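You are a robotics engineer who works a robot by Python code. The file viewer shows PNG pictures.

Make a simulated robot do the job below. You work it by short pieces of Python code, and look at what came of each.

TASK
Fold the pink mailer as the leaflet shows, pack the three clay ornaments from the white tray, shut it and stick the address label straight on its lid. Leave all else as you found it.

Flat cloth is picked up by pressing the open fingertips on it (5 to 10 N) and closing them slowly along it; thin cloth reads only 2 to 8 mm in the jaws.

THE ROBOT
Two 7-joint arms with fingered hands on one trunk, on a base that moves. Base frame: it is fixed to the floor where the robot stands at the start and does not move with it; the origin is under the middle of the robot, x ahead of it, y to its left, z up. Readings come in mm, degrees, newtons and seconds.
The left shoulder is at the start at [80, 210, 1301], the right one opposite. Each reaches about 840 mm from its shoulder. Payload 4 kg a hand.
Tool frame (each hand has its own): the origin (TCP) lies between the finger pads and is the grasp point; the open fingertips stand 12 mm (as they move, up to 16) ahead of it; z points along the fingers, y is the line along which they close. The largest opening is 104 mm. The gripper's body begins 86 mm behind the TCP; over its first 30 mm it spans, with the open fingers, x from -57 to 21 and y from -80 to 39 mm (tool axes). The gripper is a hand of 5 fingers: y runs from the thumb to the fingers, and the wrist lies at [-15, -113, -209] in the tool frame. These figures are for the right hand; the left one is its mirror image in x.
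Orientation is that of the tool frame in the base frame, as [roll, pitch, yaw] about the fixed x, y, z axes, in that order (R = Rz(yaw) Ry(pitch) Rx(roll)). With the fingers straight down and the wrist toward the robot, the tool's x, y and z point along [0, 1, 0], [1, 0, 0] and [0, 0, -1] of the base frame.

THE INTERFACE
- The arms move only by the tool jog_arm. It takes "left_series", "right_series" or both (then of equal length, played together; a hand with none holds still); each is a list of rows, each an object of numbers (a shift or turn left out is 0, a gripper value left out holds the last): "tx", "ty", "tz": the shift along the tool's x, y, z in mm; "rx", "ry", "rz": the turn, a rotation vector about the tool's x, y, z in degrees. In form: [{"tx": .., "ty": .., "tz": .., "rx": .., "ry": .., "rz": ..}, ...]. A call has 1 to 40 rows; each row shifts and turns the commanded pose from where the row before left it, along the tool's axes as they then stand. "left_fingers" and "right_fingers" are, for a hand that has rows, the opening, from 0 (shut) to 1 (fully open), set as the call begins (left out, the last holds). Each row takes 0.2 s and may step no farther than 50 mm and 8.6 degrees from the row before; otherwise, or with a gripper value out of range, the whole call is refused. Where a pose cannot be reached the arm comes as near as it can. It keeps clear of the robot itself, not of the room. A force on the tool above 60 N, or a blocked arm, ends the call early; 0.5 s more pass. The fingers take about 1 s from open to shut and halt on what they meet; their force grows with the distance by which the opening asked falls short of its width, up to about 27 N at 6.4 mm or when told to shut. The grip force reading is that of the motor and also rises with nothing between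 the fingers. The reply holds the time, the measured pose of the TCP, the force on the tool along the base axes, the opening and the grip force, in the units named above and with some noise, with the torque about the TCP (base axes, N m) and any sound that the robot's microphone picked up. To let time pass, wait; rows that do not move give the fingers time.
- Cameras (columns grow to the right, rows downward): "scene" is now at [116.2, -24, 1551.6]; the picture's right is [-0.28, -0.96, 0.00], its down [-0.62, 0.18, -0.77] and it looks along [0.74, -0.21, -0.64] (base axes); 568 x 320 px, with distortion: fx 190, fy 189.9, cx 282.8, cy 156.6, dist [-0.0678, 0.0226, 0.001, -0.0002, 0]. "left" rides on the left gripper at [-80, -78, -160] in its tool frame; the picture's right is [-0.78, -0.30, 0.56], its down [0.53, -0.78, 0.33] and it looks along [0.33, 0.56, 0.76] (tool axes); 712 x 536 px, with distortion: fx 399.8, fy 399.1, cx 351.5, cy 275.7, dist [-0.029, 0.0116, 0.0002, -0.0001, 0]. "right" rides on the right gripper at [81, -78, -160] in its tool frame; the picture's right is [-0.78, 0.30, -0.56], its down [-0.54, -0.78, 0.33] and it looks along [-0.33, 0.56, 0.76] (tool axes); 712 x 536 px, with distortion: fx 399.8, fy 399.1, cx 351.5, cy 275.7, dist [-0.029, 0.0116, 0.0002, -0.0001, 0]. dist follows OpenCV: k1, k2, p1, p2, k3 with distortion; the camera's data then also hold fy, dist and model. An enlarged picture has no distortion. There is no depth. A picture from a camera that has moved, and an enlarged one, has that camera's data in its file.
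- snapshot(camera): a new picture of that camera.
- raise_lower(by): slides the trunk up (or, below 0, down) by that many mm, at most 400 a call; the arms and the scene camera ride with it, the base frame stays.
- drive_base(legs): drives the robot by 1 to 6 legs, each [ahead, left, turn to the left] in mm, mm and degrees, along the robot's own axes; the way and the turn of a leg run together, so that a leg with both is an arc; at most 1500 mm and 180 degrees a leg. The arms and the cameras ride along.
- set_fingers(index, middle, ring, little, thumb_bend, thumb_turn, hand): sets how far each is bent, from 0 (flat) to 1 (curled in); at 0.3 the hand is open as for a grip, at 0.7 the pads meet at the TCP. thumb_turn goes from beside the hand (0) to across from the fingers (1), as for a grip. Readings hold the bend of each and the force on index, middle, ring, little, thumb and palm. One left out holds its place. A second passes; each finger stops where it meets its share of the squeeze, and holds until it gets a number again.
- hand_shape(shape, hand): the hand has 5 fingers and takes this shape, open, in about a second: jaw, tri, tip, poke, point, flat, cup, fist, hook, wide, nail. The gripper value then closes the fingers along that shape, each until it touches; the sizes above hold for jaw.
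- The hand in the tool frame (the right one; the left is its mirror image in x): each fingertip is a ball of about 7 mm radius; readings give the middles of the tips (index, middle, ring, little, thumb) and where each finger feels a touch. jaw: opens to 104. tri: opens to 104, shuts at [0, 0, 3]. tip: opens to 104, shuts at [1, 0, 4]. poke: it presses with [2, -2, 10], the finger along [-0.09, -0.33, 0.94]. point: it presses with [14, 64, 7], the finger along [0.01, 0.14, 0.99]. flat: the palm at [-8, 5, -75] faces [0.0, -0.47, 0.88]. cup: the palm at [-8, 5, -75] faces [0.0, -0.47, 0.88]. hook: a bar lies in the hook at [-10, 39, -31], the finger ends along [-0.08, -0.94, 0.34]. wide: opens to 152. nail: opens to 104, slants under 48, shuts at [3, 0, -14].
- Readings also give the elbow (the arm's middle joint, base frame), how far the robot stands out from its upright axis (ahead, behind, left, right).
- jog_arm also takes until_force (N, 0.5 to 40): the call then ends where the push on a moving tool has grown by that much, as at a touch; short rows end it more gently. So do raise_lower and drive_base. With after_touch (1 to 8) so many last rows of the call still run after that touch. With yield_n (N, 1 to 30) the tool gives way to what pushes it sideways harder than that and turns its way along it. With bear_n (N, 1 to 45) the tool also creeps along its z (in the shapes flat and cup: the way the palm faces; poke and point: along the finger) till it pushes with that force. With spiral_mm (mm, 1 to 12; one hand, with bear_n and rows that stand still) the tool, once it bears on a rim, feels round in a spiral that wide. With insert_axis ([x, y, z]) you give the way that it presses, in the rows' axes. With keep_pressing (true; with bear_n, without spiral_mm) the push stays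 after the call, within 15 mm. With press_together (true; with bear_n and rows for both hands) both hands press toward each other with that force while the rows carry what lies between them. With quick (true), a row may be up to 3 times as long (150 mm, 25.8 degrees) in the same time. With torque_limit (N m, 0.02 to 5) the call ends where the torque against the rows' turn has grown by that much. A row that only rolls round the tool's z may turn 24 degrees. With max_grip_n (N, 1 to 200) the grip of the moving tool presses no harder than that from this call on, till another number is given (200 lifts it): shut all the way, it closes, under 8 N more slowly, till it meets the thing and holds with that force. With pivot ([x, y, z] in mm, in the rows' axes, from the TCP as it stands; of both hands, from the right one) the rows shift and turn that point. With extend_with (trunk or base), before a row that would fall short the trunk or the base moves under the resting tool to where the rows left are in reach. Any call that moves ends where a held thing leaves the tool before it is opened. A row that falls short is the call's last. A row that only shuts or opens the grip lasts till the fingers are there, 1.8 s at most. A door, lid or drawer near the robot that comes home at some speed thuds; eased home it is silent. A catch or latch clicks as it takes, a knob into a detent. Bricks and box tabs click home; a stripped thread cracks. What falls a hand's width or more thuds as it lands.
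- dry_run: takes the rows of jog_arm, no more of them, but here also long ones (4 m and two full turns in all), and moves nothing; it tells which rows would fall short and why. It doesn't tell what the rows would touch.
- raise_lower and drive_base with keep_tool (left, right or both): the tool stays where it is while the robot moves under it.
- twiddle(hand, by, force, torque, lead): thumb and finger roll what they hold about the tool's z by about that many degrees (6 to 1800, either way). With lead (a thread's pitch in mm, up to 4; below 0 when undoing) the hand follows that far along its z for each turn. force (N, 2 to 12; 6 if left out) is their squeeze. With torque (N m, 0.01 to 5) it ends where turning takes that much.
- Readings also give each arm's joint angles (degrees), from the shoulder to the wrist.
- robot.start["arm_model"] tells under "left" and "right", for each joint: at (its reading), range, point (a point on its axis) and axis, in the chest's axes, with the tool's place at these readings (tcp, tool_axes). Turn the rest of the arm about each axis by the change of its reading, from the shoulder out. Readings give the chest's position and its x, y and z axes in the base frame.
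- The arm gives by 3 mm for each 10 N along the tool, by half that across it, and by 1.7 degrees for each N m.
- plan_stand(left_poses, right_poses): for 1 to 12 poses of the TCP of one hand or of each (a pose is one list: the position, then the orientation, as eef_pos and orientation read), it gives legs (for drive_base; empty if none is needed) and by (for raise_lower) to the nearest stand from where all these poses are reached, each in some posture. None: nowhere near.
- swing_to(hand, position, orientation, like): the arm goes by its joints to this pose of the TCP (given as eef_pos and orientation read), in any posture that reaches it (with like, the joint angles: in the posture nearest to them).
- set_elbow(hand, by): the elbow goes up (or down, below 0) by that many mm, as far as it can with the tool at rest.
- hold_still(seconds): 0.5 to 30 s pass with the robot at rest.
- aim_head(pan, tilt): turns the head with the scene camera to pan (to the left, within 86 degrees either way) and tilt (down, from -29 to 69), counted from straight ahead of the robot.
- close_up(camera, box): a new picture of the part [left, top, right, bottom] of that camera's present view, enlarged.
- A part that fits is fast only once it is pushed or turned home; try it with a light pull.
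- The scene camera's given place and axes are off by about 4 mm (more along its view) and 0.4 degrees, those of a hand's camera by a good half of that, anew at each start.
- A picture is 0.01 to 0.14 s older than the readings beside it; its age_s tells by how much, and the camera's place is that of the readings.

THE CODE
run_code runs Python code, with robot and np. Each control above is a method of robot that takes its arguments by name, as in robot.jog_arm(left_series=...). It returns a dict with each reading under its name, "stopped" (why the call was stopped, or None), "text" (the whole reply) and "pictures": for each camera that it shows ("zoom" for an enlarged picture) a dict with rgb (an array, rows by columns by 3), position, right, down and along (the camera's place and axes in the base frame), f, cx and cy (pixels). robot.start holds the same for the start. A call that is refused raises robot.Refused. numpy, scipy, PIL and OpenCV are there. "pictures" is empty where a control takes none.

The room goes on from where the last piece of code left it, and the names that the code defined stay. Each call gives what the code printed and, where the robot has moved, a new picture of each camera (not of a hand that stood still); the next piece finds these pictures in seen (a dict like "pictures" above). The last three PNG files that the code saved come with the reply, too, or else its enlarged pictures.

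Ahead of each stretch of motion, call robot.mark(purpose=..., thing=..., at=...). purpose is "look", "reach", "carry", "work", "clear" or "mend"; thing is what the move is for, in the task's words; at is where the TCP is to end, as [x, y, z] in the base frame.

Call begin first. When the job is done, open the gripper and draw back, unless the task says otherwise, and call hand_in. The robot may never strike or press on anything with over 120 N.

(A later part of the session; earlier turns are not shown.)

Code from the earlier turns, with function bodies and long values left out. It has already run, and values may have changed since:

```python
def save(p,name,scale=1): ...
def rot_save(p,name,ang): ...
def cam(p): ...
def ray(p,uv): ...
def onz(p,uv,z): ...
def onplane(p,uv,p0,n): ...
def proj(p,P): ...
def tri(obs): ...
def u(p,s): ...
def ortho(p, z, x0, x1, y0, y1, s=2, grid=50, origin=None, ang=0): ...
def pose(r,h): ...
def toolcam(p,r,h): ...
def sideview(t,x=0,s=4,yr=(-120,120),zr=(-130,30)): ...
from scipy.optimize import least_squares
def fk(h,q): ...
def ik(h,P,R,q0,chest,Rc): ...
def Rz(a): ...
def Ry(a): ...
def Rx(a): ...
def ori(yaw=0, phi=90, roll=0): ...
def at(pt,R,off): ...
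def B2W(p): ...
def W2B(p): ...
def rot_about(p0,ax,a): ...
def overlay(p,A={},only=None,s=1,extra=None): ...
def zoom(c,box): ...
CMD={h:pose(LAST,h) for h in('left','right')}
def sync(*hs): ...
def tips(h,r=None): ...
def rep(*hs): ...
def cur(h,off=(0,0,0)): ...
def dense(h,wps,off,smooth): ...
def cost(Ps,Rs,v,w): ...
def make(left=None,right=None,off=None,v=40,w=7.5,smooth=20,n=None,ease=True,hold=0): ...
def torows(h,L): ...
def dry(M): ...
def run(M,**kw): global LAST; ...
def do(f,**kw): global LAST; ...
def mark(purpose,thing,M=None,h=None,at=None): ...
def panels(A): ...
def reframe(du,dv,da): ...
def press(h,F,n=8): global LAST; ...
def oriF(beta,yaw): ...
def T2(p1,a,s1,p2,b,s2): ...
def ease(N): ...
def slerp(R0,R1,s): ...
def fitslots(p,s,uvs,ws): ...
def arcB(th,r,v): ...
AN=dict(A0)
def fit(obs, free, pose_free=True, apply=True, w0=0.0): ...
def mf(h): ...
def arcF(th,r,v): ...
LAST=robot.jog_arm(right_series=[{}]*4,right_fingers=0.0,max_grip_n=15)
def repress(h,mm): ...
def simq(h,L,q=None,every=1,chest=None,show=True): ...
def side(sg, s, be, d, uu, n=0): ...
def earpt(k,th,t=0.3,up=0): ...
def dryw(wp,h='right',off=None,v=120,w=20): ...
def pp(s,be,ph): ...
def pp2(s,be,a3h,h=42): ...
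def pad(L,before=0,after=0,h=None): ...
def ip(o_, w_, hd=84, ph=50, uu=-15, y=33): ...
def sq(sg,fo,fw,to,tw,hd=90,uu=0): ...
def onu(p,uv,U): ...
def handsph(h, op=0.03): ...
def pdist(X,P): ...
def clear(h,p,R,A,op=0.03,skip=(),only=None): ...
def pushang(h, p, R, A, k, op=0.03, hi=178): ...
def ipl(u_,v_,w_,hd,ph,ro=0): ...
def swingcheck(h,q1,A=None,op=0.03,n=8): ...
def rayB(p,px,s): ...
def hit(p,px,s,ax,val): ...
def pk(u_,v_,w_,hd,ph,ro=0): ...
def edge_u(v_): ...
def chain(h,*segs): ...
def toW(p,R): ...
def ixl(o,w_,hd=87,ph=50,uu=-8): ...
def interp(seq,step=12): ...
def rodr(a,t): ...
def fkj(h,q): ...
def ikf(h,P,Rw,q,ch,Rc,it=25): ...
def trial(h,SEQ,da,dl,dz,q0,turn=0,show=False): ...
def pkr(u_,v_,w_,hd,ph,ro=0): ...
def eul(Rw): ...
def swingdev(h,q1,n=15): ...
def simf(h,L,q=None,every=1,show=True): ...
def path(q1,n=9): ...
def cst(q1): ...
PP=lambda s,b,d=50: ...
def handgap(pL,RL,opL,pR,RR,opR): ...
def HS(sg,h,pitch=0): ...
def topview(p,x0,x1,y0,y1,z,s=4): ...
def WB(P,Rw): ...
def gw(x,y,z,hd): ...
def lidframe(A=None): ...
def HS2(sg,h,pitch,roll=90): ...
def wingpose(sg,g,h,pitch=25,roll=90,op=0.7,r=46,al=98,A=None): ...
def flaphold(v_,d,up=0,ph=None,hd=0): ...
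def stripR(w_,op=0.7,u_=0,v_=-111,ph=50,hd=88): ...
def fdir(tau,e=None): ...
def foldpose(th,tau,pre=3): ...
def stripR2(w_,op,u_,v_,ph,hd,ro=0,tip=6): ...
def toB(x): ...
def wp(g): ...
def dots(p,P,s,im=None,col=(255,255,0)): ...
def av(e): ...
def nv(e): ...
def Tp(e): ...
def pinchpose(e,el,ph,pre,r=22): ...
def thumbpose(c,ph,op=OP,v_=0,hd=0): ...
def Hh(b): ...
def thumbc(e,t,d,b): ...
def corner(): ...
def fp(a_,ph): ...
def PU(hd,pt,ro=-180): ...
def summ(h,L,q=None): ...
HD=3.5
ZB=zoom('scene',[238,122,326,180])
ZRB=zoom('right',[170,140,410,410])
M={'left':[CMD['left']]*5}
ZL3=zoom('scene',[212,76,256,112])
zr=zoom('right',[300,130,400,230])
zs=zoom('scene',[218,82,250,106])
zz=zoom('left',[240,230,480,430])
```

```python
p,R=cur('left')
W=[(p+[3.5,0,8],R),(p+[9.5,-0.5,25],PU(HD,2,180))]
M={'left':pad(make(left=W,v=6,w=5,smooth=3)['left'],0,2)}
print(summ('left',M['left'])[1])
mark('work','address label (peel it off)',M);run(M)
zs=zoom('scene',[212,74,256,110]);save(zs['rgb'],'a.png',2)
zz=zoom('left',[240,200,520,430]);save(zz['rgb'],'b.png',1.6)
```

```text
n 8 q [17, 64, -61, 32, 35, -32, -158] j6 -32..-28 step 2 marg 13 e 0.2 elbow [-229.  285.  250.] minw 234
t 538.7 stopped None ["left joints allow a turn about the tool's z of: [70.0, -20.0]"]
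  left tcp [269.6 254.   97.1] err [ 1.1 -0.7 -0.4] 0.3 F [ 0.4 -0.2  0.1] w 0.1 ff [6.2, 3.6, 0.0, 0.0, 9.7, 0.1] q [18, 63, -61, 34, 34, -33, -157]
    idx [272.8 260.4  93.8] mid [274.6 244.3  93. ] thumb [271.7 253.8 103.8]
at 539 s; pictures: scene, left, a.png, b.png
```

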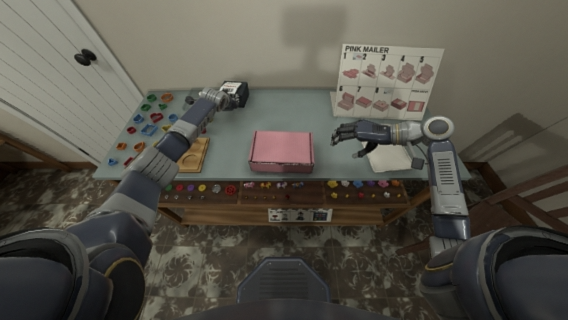

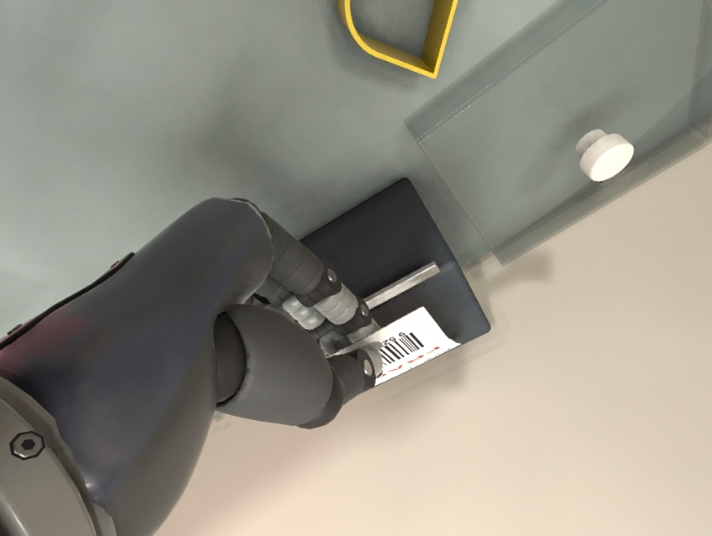

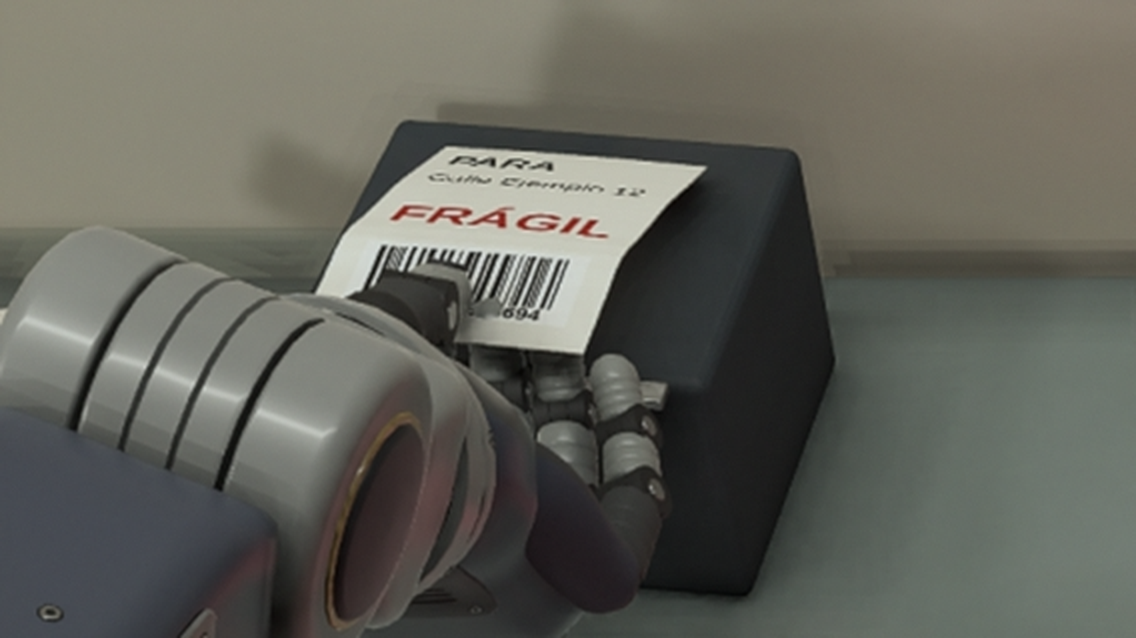

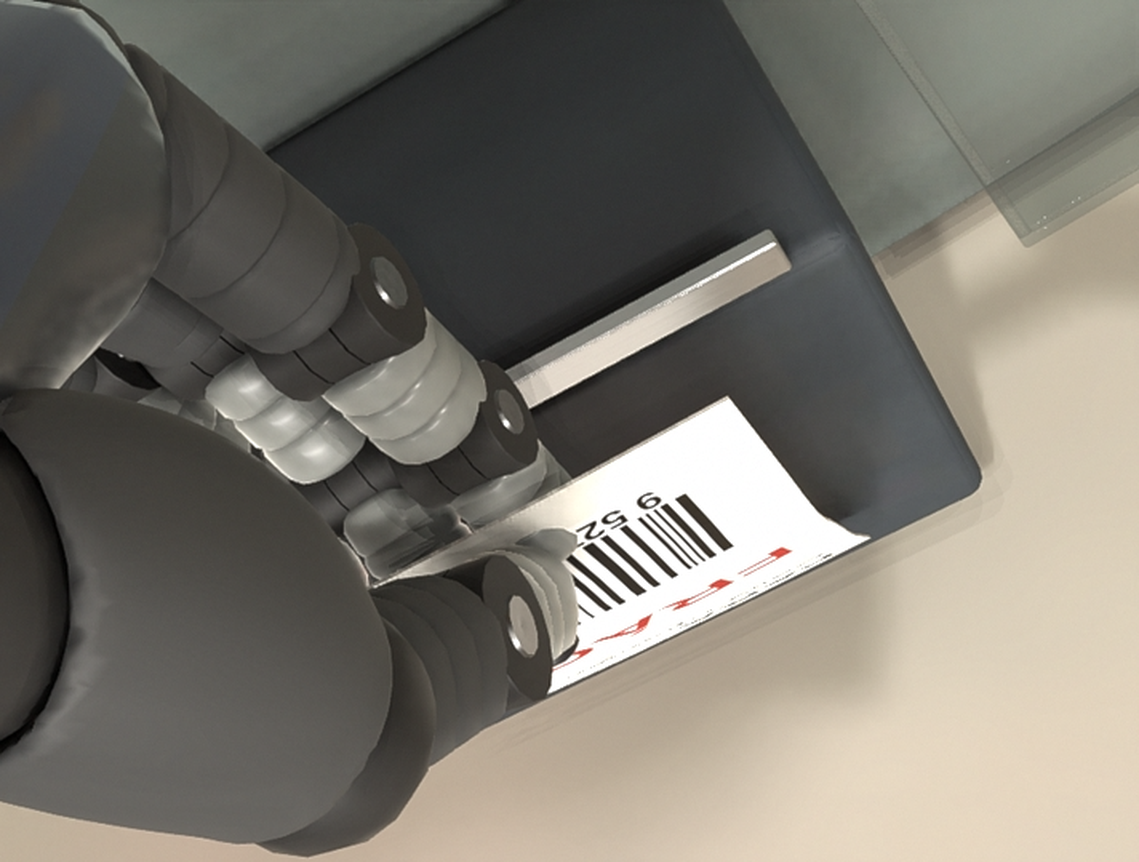

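```python
LIDS=[(288,517),(1058,544),(1045,139),(349,116)];LIDR=[(427,94),(424,497),(866,655),(738,262)]
PLID=[]
for a_,b_ in zip(LIDS,LIDR):
    X,e=tri([(ZB,u(a_,2.4)),(ZRB,u(b_,1.6))]);PLID.append(W2B(X));print(W2B(X),e)
PLID=np.array(PLID)
P2=np.array([hit(ZB,c,2.4,2,w_) for c,w_ in zip(LIDS,(66.5,66.5,71,71))]);print(P2)
for P in (PLID,P2):
    print(P.mean(0),np.degrees(np.arctan2(*(P[3]-P[0]+P[2]-P[1])[1::-1])),np.degrees(np.arctan2(*(P[0]-P[1]+P[3]-P[2])[1::-1]))-90,[np.linalg.norm(P[i]-P[(i+1)%4]).round(1) for i in range(4)])
print([hit(ZB,c,2.4,2,w_).round(1) for c,w_ in (((253,533),70),((1090,567),70),((238,515),70),((1105,548),70),((278,641),0),((1078,674),0))])
```

```text
[-73.8  96.4  67.2] [0.1, 0.1]
[ -73.8 -108.2   66.8] [0.9, 0.9]
[  63.9 -108.5   72.7] [1.2, 1.2]
[64.3 96.9 72.9] [0.4, 0.4]
[[ -73.4   96.6   66.5]
 [ -72.5 -108.3   66.5]
 [  67.  -109.1   71. ]
 [  66.7   97.3   71. ]]
[-4.8 -5.9 69.9] 0.04464422021624093 -0.06558770694101668 [np.float64(204.7), np.float64(137.9), np.float64(205.4), np.float64(138.2)]
[-3.1 -5.9 68.8] -0.01646004913282076 0.17332895717088093 [np.float64(204.9), np.float64(139.7), np.float64(206.5), np.float64(140.2)]
[array([-81.2, 104.3,  70. ]), array([ -81.6, -115.9,   70. ]), array([-75.7, 109.1,  70. ]), array([ -75.5, -120.1,   70. ]), array([-72.9, 108.5,   0. ]), array([ -73.2, -122. ,    0. ])]
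at 539 s; pictures: none, as the robot has not moved
```

```python
reframe(-3.5,-5.9,0.05)
def LP(pt,dy=0): return Rz(dy)@Ry(pt)@PU(8.2,0,180)
p,R=cur('left');print(p)
W=[(p+[-8,0,28],PU(HD,2,180)),(p+[-70,-40,55],LP(5,-2)),(np.array([10,50,160.]),LP(14)),(np.array([-32,-20,150.]),LP(20))]
L=make(left=W,v=26,w=6,smooth=25)['left'];print(summ('left',L)[1]);print(min(handgap(*toB(x),0.03,*cur('right'),0.7)[0] for x in L))
M={'left':pad(L,0,2)}
mark('carry','address label',M);run(M)
ZS1=zoom('scene',[238,108,326,174]);save(ZS1['rgb'],'a.png',2.4)
RS1=robot.snapshot(camera='right')['pictures']['right'];save(RS1['rgb'],'b.png',1.8)
LS1=robot.snapshot(camera='left')['pictures']['left'];save(LS1['rgb'],'c.png',1.8)
```

```text
[272.2 260.4  97.5]
n 19 q [-2, 53, -66, 93, 17, -107, -108] j6 -107..-33 step 8 marg 7 e 0.2 elbow [-233.  207.  206.] minw 200
82
t 543.6 stopped None ["left joints allow a turn about the tool's z of: [110.0, -140.0]"]
  left tcp [-32.9 -19.4 151. ] err [-0.9  0.6  1. ] 0.2 F [ 0.2 -0.2 -0.7] w 0.1 ff [5.9, 3.5, 0.1, 0.1, 9.7, 0.0] q [-2, 54, -66, 94, 17, -107, -107]
    idx [-31.5 -12.8 147.1] mid [-28.8 -28.7 145.3] thumb [-28.9 -19.5 156.8]
at 544 s; pictures: scene, left, a.png, b.png, c.png
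```

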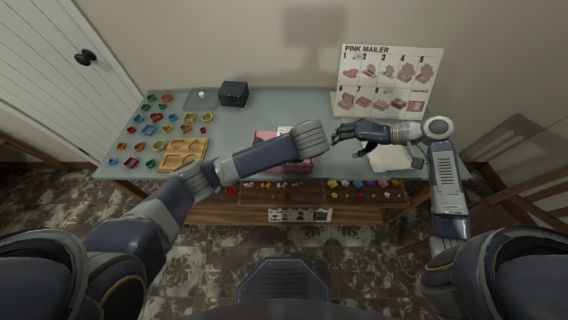

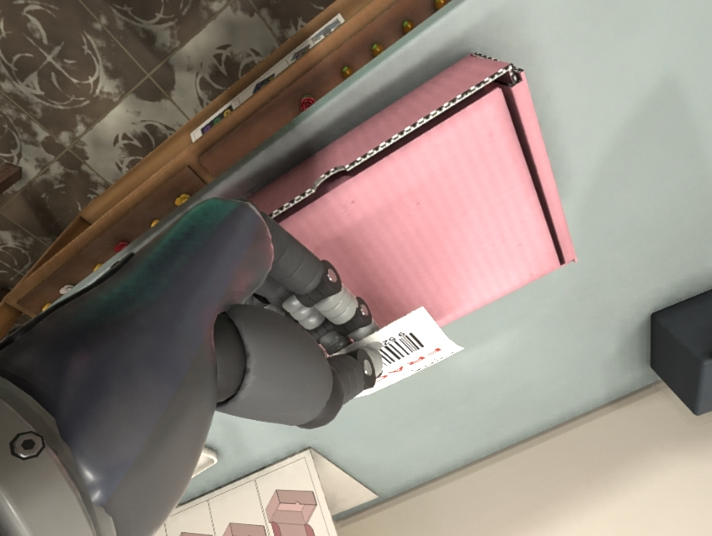

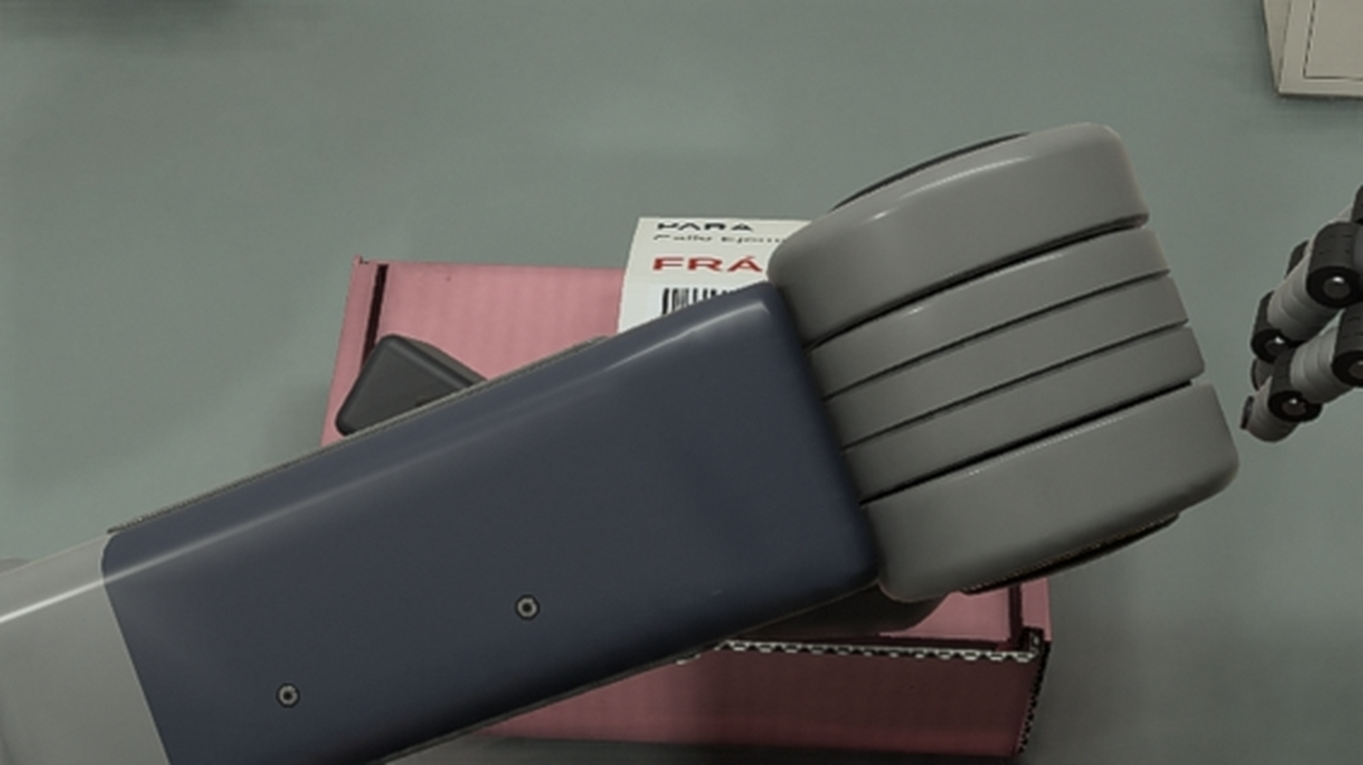

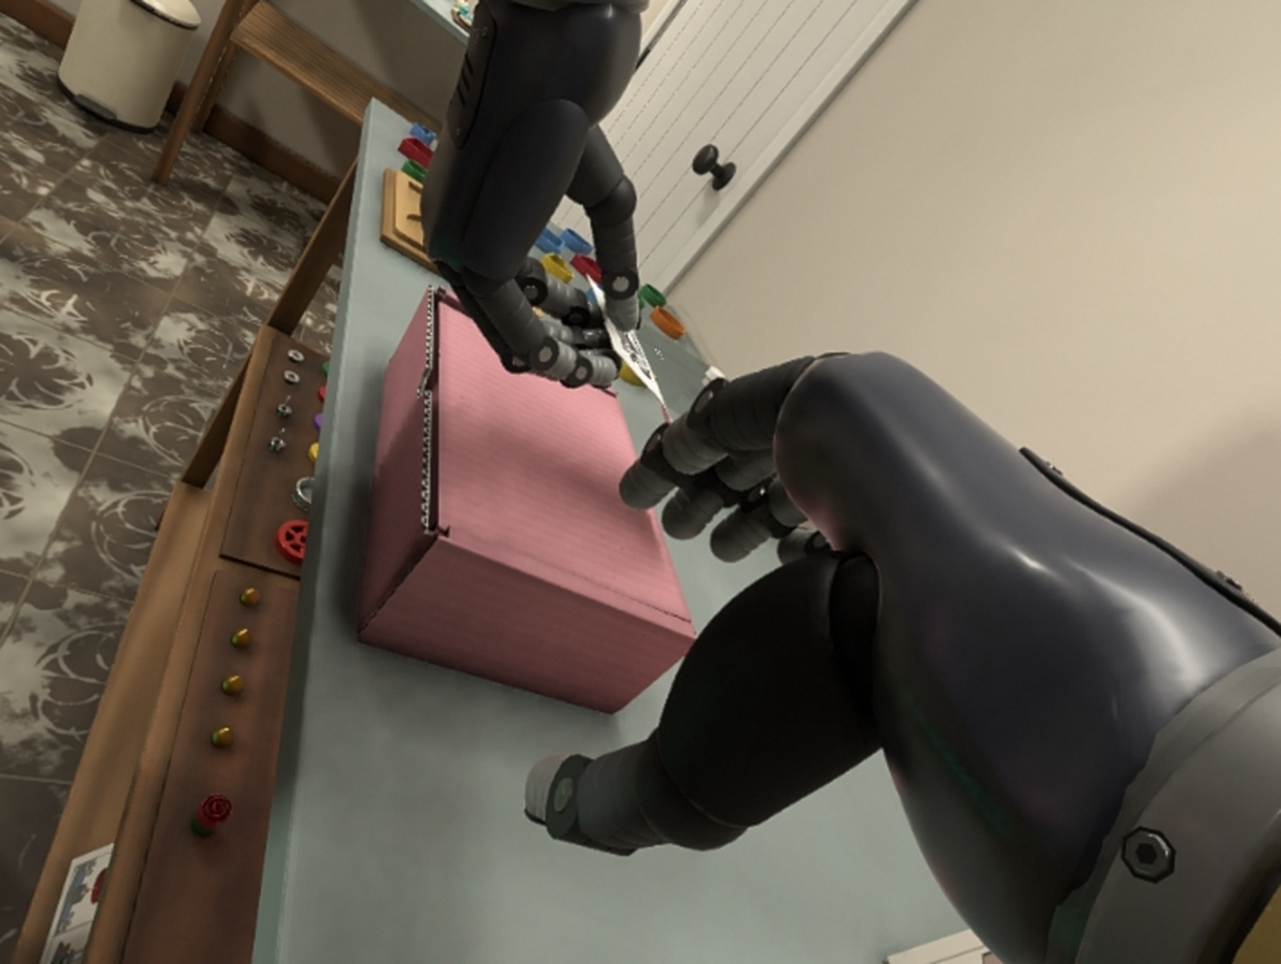

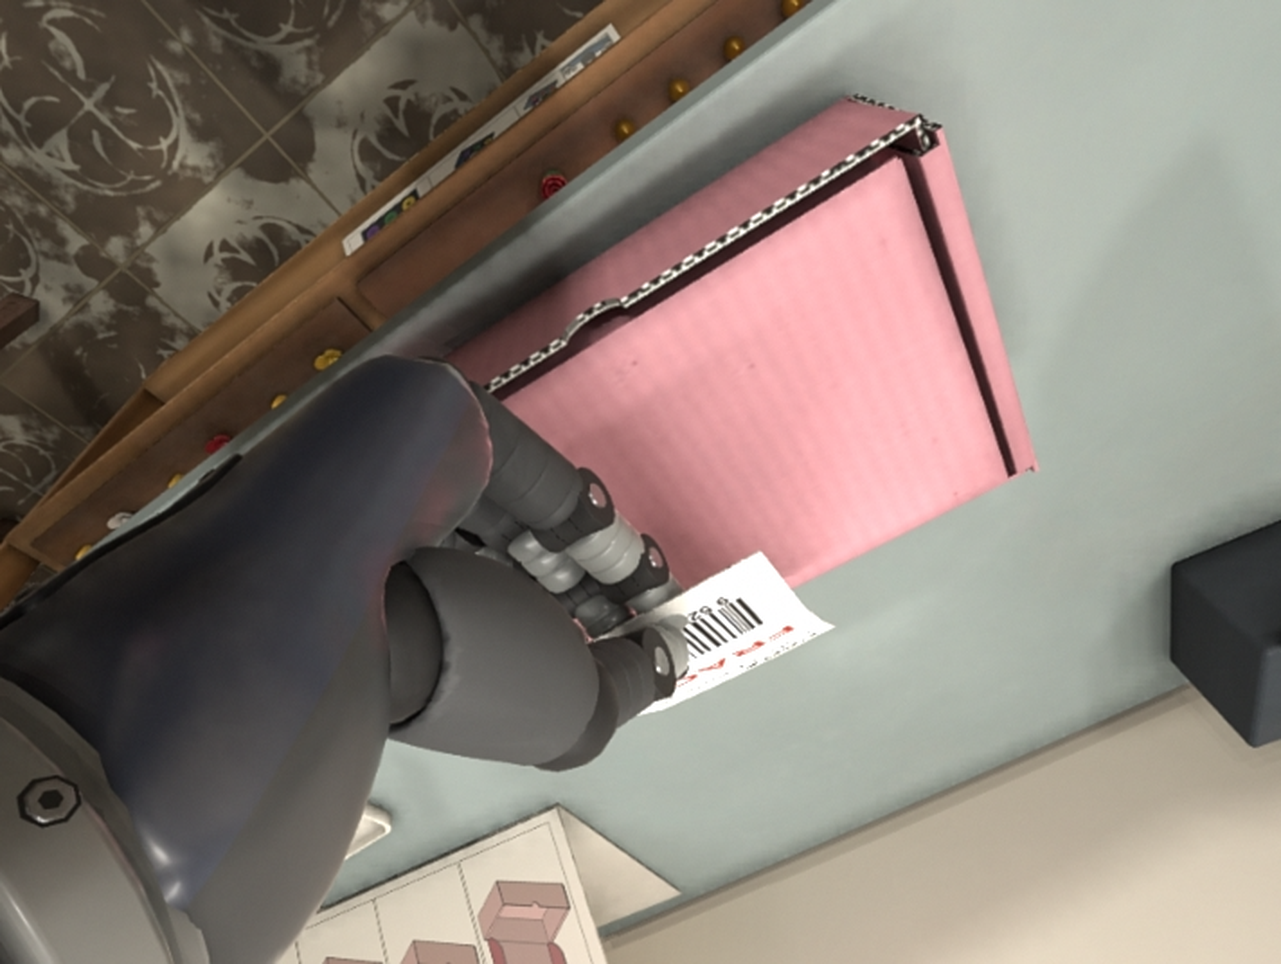

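```python
ZS1=zoom('scene',[268,118,304,142]);save(ZS1['rgb'],'a.png',2)
RS1=zoom('right',[290,135,420,255]);save(RS1['rgb'],'b.png',1.6)
LS1=zoom('left',[310,285,480,415]);save(LS1['rgb'],'c.png',1.6)
```

```text
at 544 s; pictures: a.png, b.png, c.png
```

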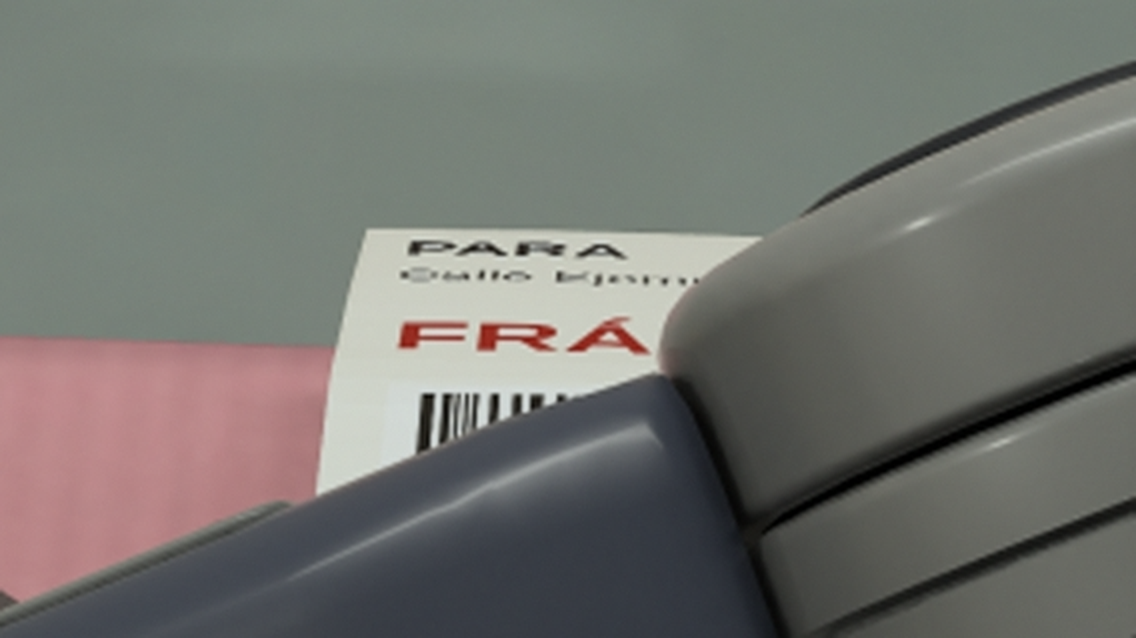

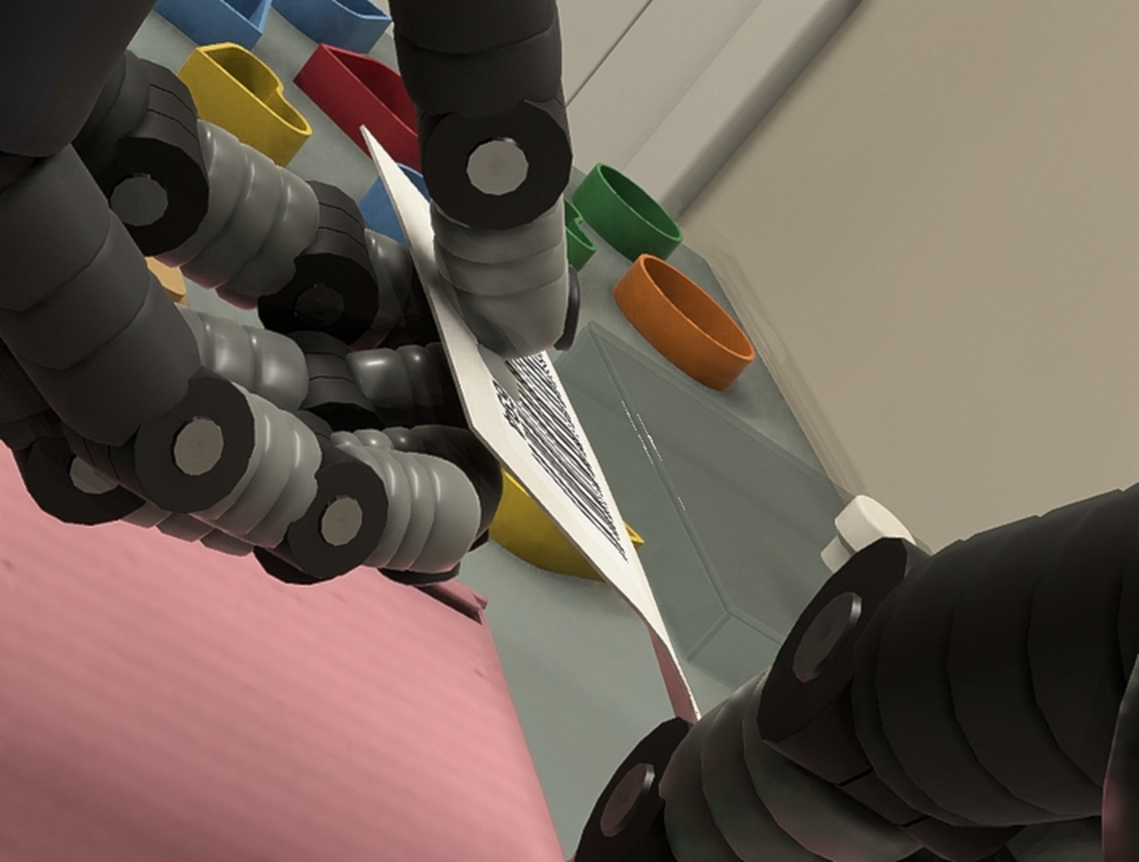

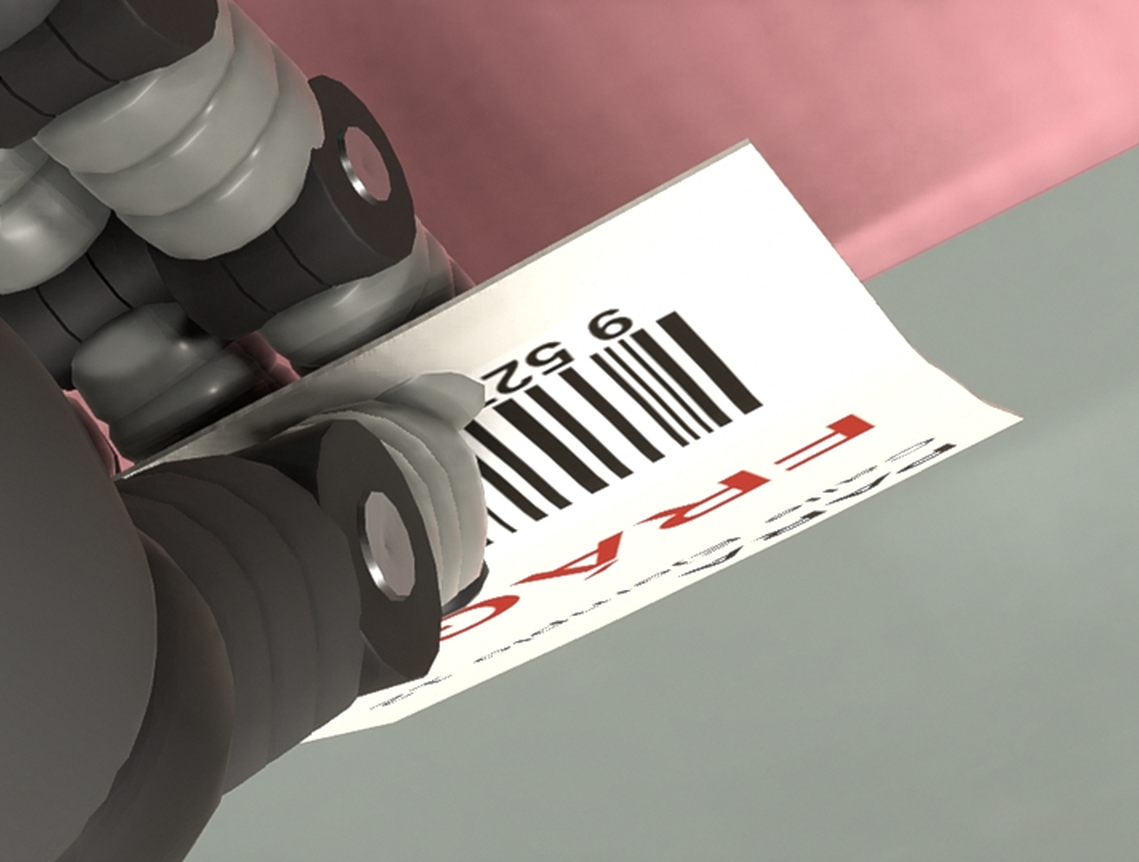

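```python
def labpts(x):
    Rl=Rz(x[3])@Ry(x[5])@Rx(x[4]);c=np.array(x[:3]);out=[]
    ang=[0,x[6],x[6]+x[7]]
    for k in range(4):
        out.append([c+Rl@[0,38.1,0],c+Rl@[0,-38.1,0]])
        if k<3: c=c+Rl@Ry(ang[k])@[38.1,0,0]
    return np.array(out)
def labfit(obs,x0):
    def f(x):
        P=labpts(x);res=[]
        for p,s,k,j,uv in obs:
            c,v=ray(p,u(uv,s));d=B2W(P[k,j])-c;res+=list(d-v*(d@v))
        return np.r_[res,0.02*(x-x0)]
    s_=least_squares(f,np.array(x0,float));print(s_.x.round(1),np.linalg.norm(s_.fun[:3*len(obs)].reshape(-1,3),axis=1).round(1));return s_.x
obs=[(LS1,1.6,0,0,(749,143)),(LS1,1.6,3,0,(1022,418)),(LS1,1.6,3,1,(392,722)),(LS1,1.6,2,0,(980,400)),(LS1,1.6,1,0,(905,338)),(RS1,1.6,0,0,(364,125)),(RS1,1.6,0,1,(473,429)),(RS1,1.6,1,1,(645,618)),(ZS1,2,3,0,(366,228))]
XL=labfit(obs,[-40,-19,155,0,0,20,10,5]);print(labpts(XL).round(1))
P=labpts(XL)
print('far edge by scene',hit(ZS1,(366,228),2,2,P[3,0,2]),hit(ZS1,(760,236),2,2,P[3,0,2]))
def labover(p,x,s):
    P=labpts(x);E=[np.array([P[k,0],P[k,1],P[k+1,1],P[k+1,0]]) for k in range(3)];return overlay(p,AN,only=[],s=s,extra=E)
save(labover(LS1,XL,1.6),'c.png');save(labover(RS1,XL,1.6),'b.png');save(labover(ZS1,XL,2),'a.png')
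```

```text
[-41.6 -19.8 155.   -0.6  -0.1  15.7  14.    2.8] [0.5 0.8 0.9 0.  0.6 0.9 1.7 3.1 1.6]
[[[-41.3  18.3 154.9]
  [-42.  -57.9 155.1]]

 [[ -4.6  17.9 144.6]
  [ -5.4 -58.3 144.7]]

 [[ 28.5  17.5 125.7]
  [ 27.7 -58.7 125.8]]

 [[ 60.6  17.1 105.2]
  [ 59.8 -59.1 105.3]]]
far edge by scene [ 62.3  16.2 105.2] [ 63.3 -39.1 105.2]
at 544 s; pictures: c.png, b.png, a.png
```

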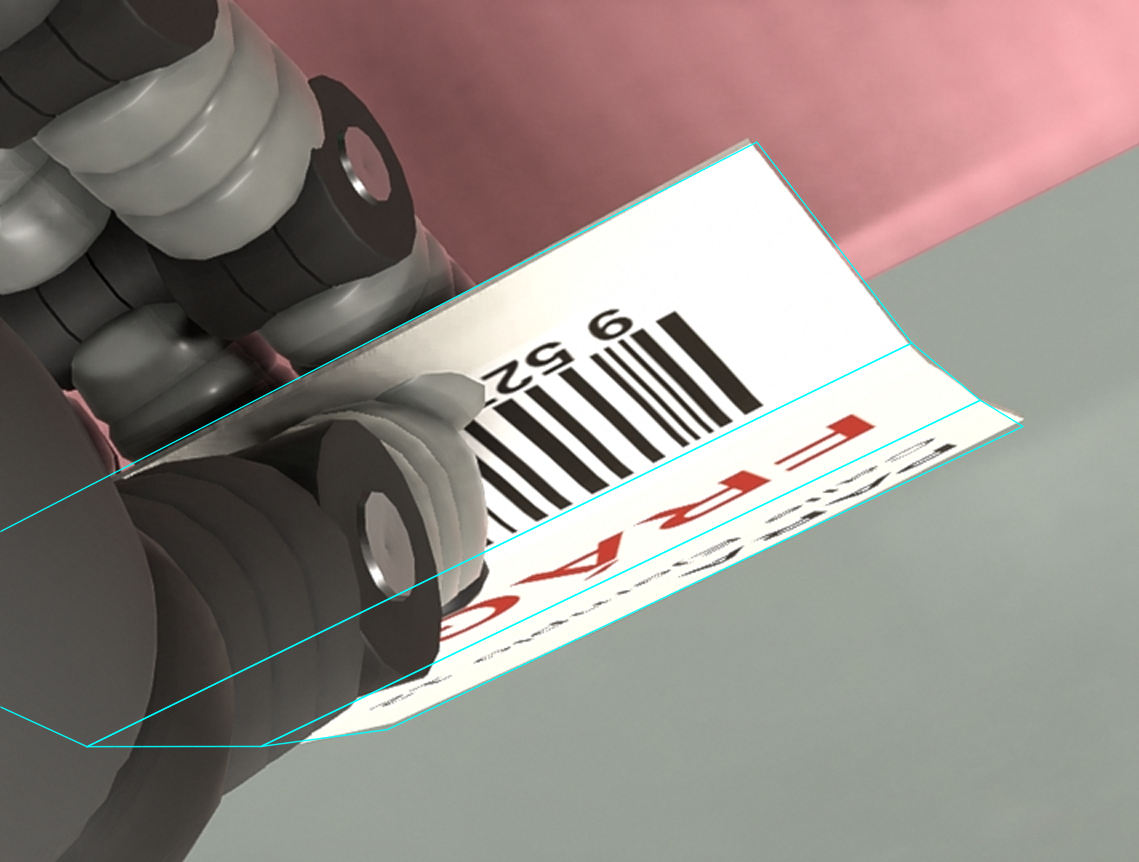

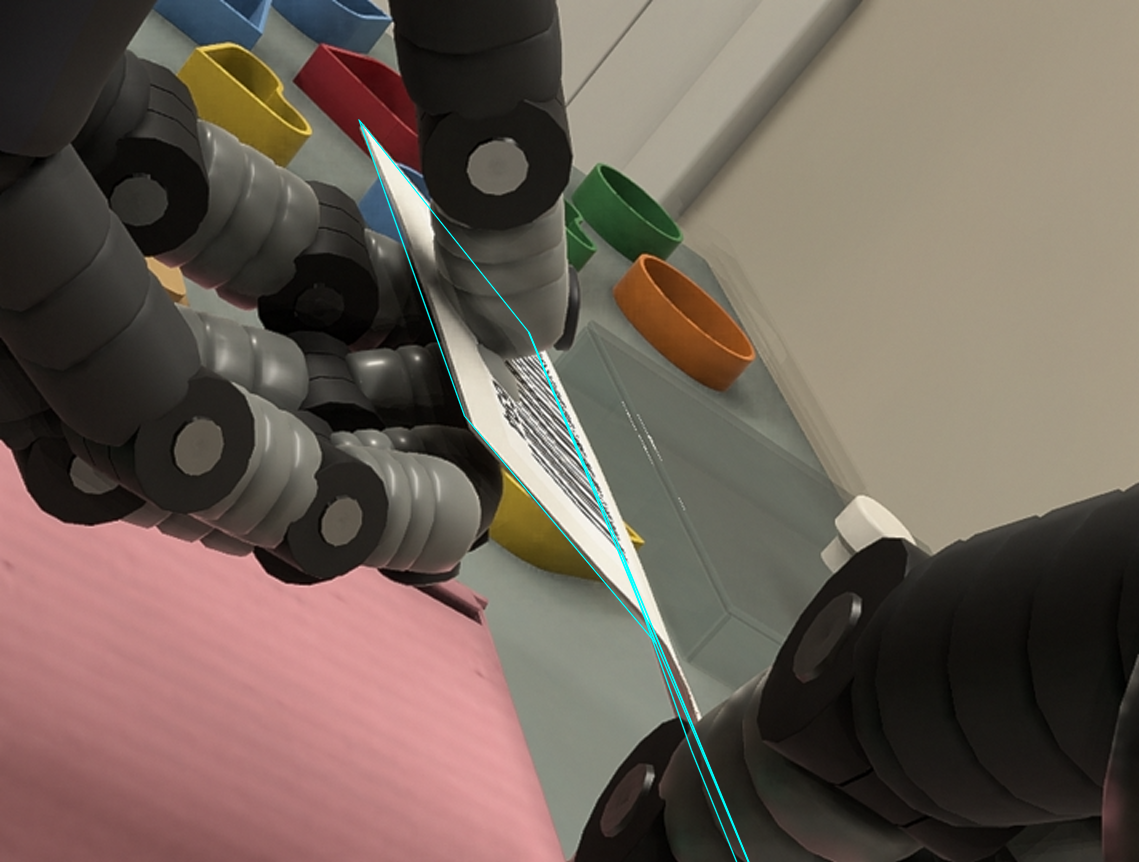

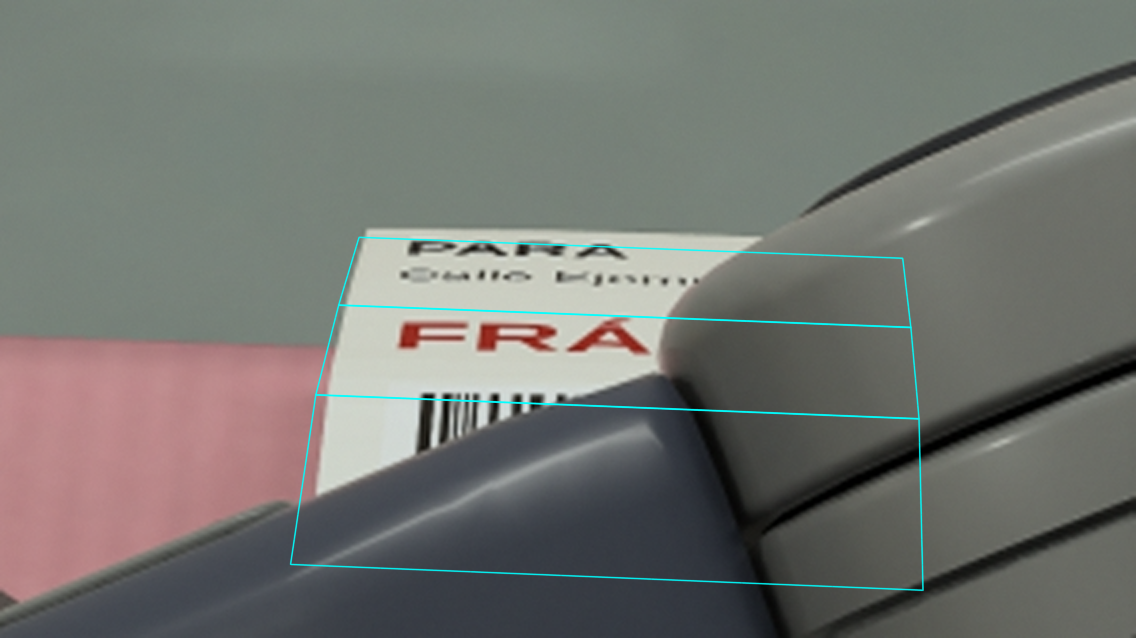

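```python
AN.update(b=91,lid=91.2,tuck=92,wl=90,wr=90,f=84.5)
WL=[(np.array([-35.5,-18.7,118]),LP(20)),(np.array([-39.5,-18.7,111]),LP(21.5)),(np.array([-41.5,-18.7,105]),LP(23)),(np.array([-42.7,-18.7,96]),LP(26))]
LL=chain('left',(WL[:1],dict(v=9,w=5,smooth=0)),(WL[1:],dict(v=4.5,w=5,smooth=2)))
print(summ('left',LL)[1]);print(clear('left',*WL[-1],AN,0.03,only=['lid','f']))
OPR=0.36
def RP(u_,w_,v_=-19.5): return (np.array([u_,v_,w_],float),ori(88,88))
pr,Rr=cur('right')
LR=make(right=[(np.array([10,-140,140.]),ori(82,75)),RP(35,118,-40)],n=len(LL),smooth=20)['right'];q,s_=summ('right',LR);print(s_)
print([handgap(*toB(a_),0.03,*toB(b_),OPR) for a_,b_ in zip(LL,LR)][::2],handgap(*WL[-1],0.03,*RP(35,80),OPR),handgap(*WL[-1],0.03,*RP(0,80),OPR))
keep=CMD['right'];CMD['right']=LR[-1];print(summ('right',make(right=[RP(35,78),RP(-40,78)])['right'],q)[1]);CMD['right']=keep
```

```text
n 12 q [-1, 49, -68, 90, 19, -103, -108] j6 -107..-103 step 1 marg 7 e 0.1 elbow [-247.  212.  190.] minw 190
{'f': (0.2, 12), 'lid': (3.2, 10), 'table': (70.1, 10)}
n 12 q [20, 67, -62, 58, 87, -77, -57] j6 -86..-77 step 4 marg 28 e 0.1 elbow [-195. -331.  264.] minw 161
[(88, (39, 2)), (75, (24, 2)), (67, (24, 0)), (61, (24, 0)), (52, (32, 2)), (51, (32, 0))] (49, (51, 53)) (19, (51, 53))
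n 5 q [27, 56, -69, 77, 80, -72, -47] j6 -77..-72 step 9 marg 37 e 0.0 elbow [-233. -352.  219.] minw 218
at 544 s; pictures: none, as the robot has not moved
```

```python
WL=[(np.array([-35.5,-18.7,118]),LP(20,0.2)),(np.array([-39,-18.7,111]),LP(22,0.2)),(np.array([-40.5,-18.7,105]),LP(24,0.2)),(np.array([-41,-18.7,100]),LP(26,0.2))]
LL=chain('left',(WL[:1],dict(v=8,w=5,smooth=0)),(WL[1:],dict(v=4,w=5,smooth=2)))
LR=make(right=[(np.array([10,-140,142.]),ori(82,75)),RP(35,118,-32)],n=len(LL),smooth=20)['right']
M={'left':pad(LL,0,1),'right':pad(LR,0,1)}
mark('carry','address label',M,'left');run(M,right_fingers=OPR)
ZS1=zoom('scene',[250,118,316,170]);save(ZS1['rgb'],'a.png',2)
RS1=robot.snapshot(camera='right')['pictures']['right'];save(RS1['rgb'],'b.png',1.8)
LS1=zoom('left',[260,150,660,450]);save(LS1['rgb'],'c.png',1.8)
```

```text
t 547.2 stopped None ["left joints allow a turn about the tool's z of: [130.0, -140.0]", "right joints allow a turn about the tool's z of: [90.0, -50.0]"]
  left tcp [-40.5 -18.8 100.2] err [ 0.5 -0.1  0.2] 0.2 F [ 0.5 -0.1  0.3] w 0.1 ff [5.9, 3.5, 0.0, 0.0, 9.7, 0.0] q [-1, 50, -68, 90, 19, -104, -108]
    idx [-39.5 -12.1  96.2] mid [-36.9 -28.   94.1] thumb [-35.9 -18.8 105.5]
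  right tcp [ 35.2 -31.4 117.2] err [ 0.2  0.6 -0.8] 0.2 F [-0.1  0.4 -0.3] w 37.5 ff [0.0, 0.0, 0.1, 0.0, 0.1, 0.1] q [19, 66, -62, 59, 86, -77, -56]
    idx [ 30.8  -5.4 114.8] mid [ 46.5  -4.7 113.9] thumb [ 35.6 -56.9 113.7]
at 547 s; pictures: scene, right, left, a.png, b.png, c.png
```

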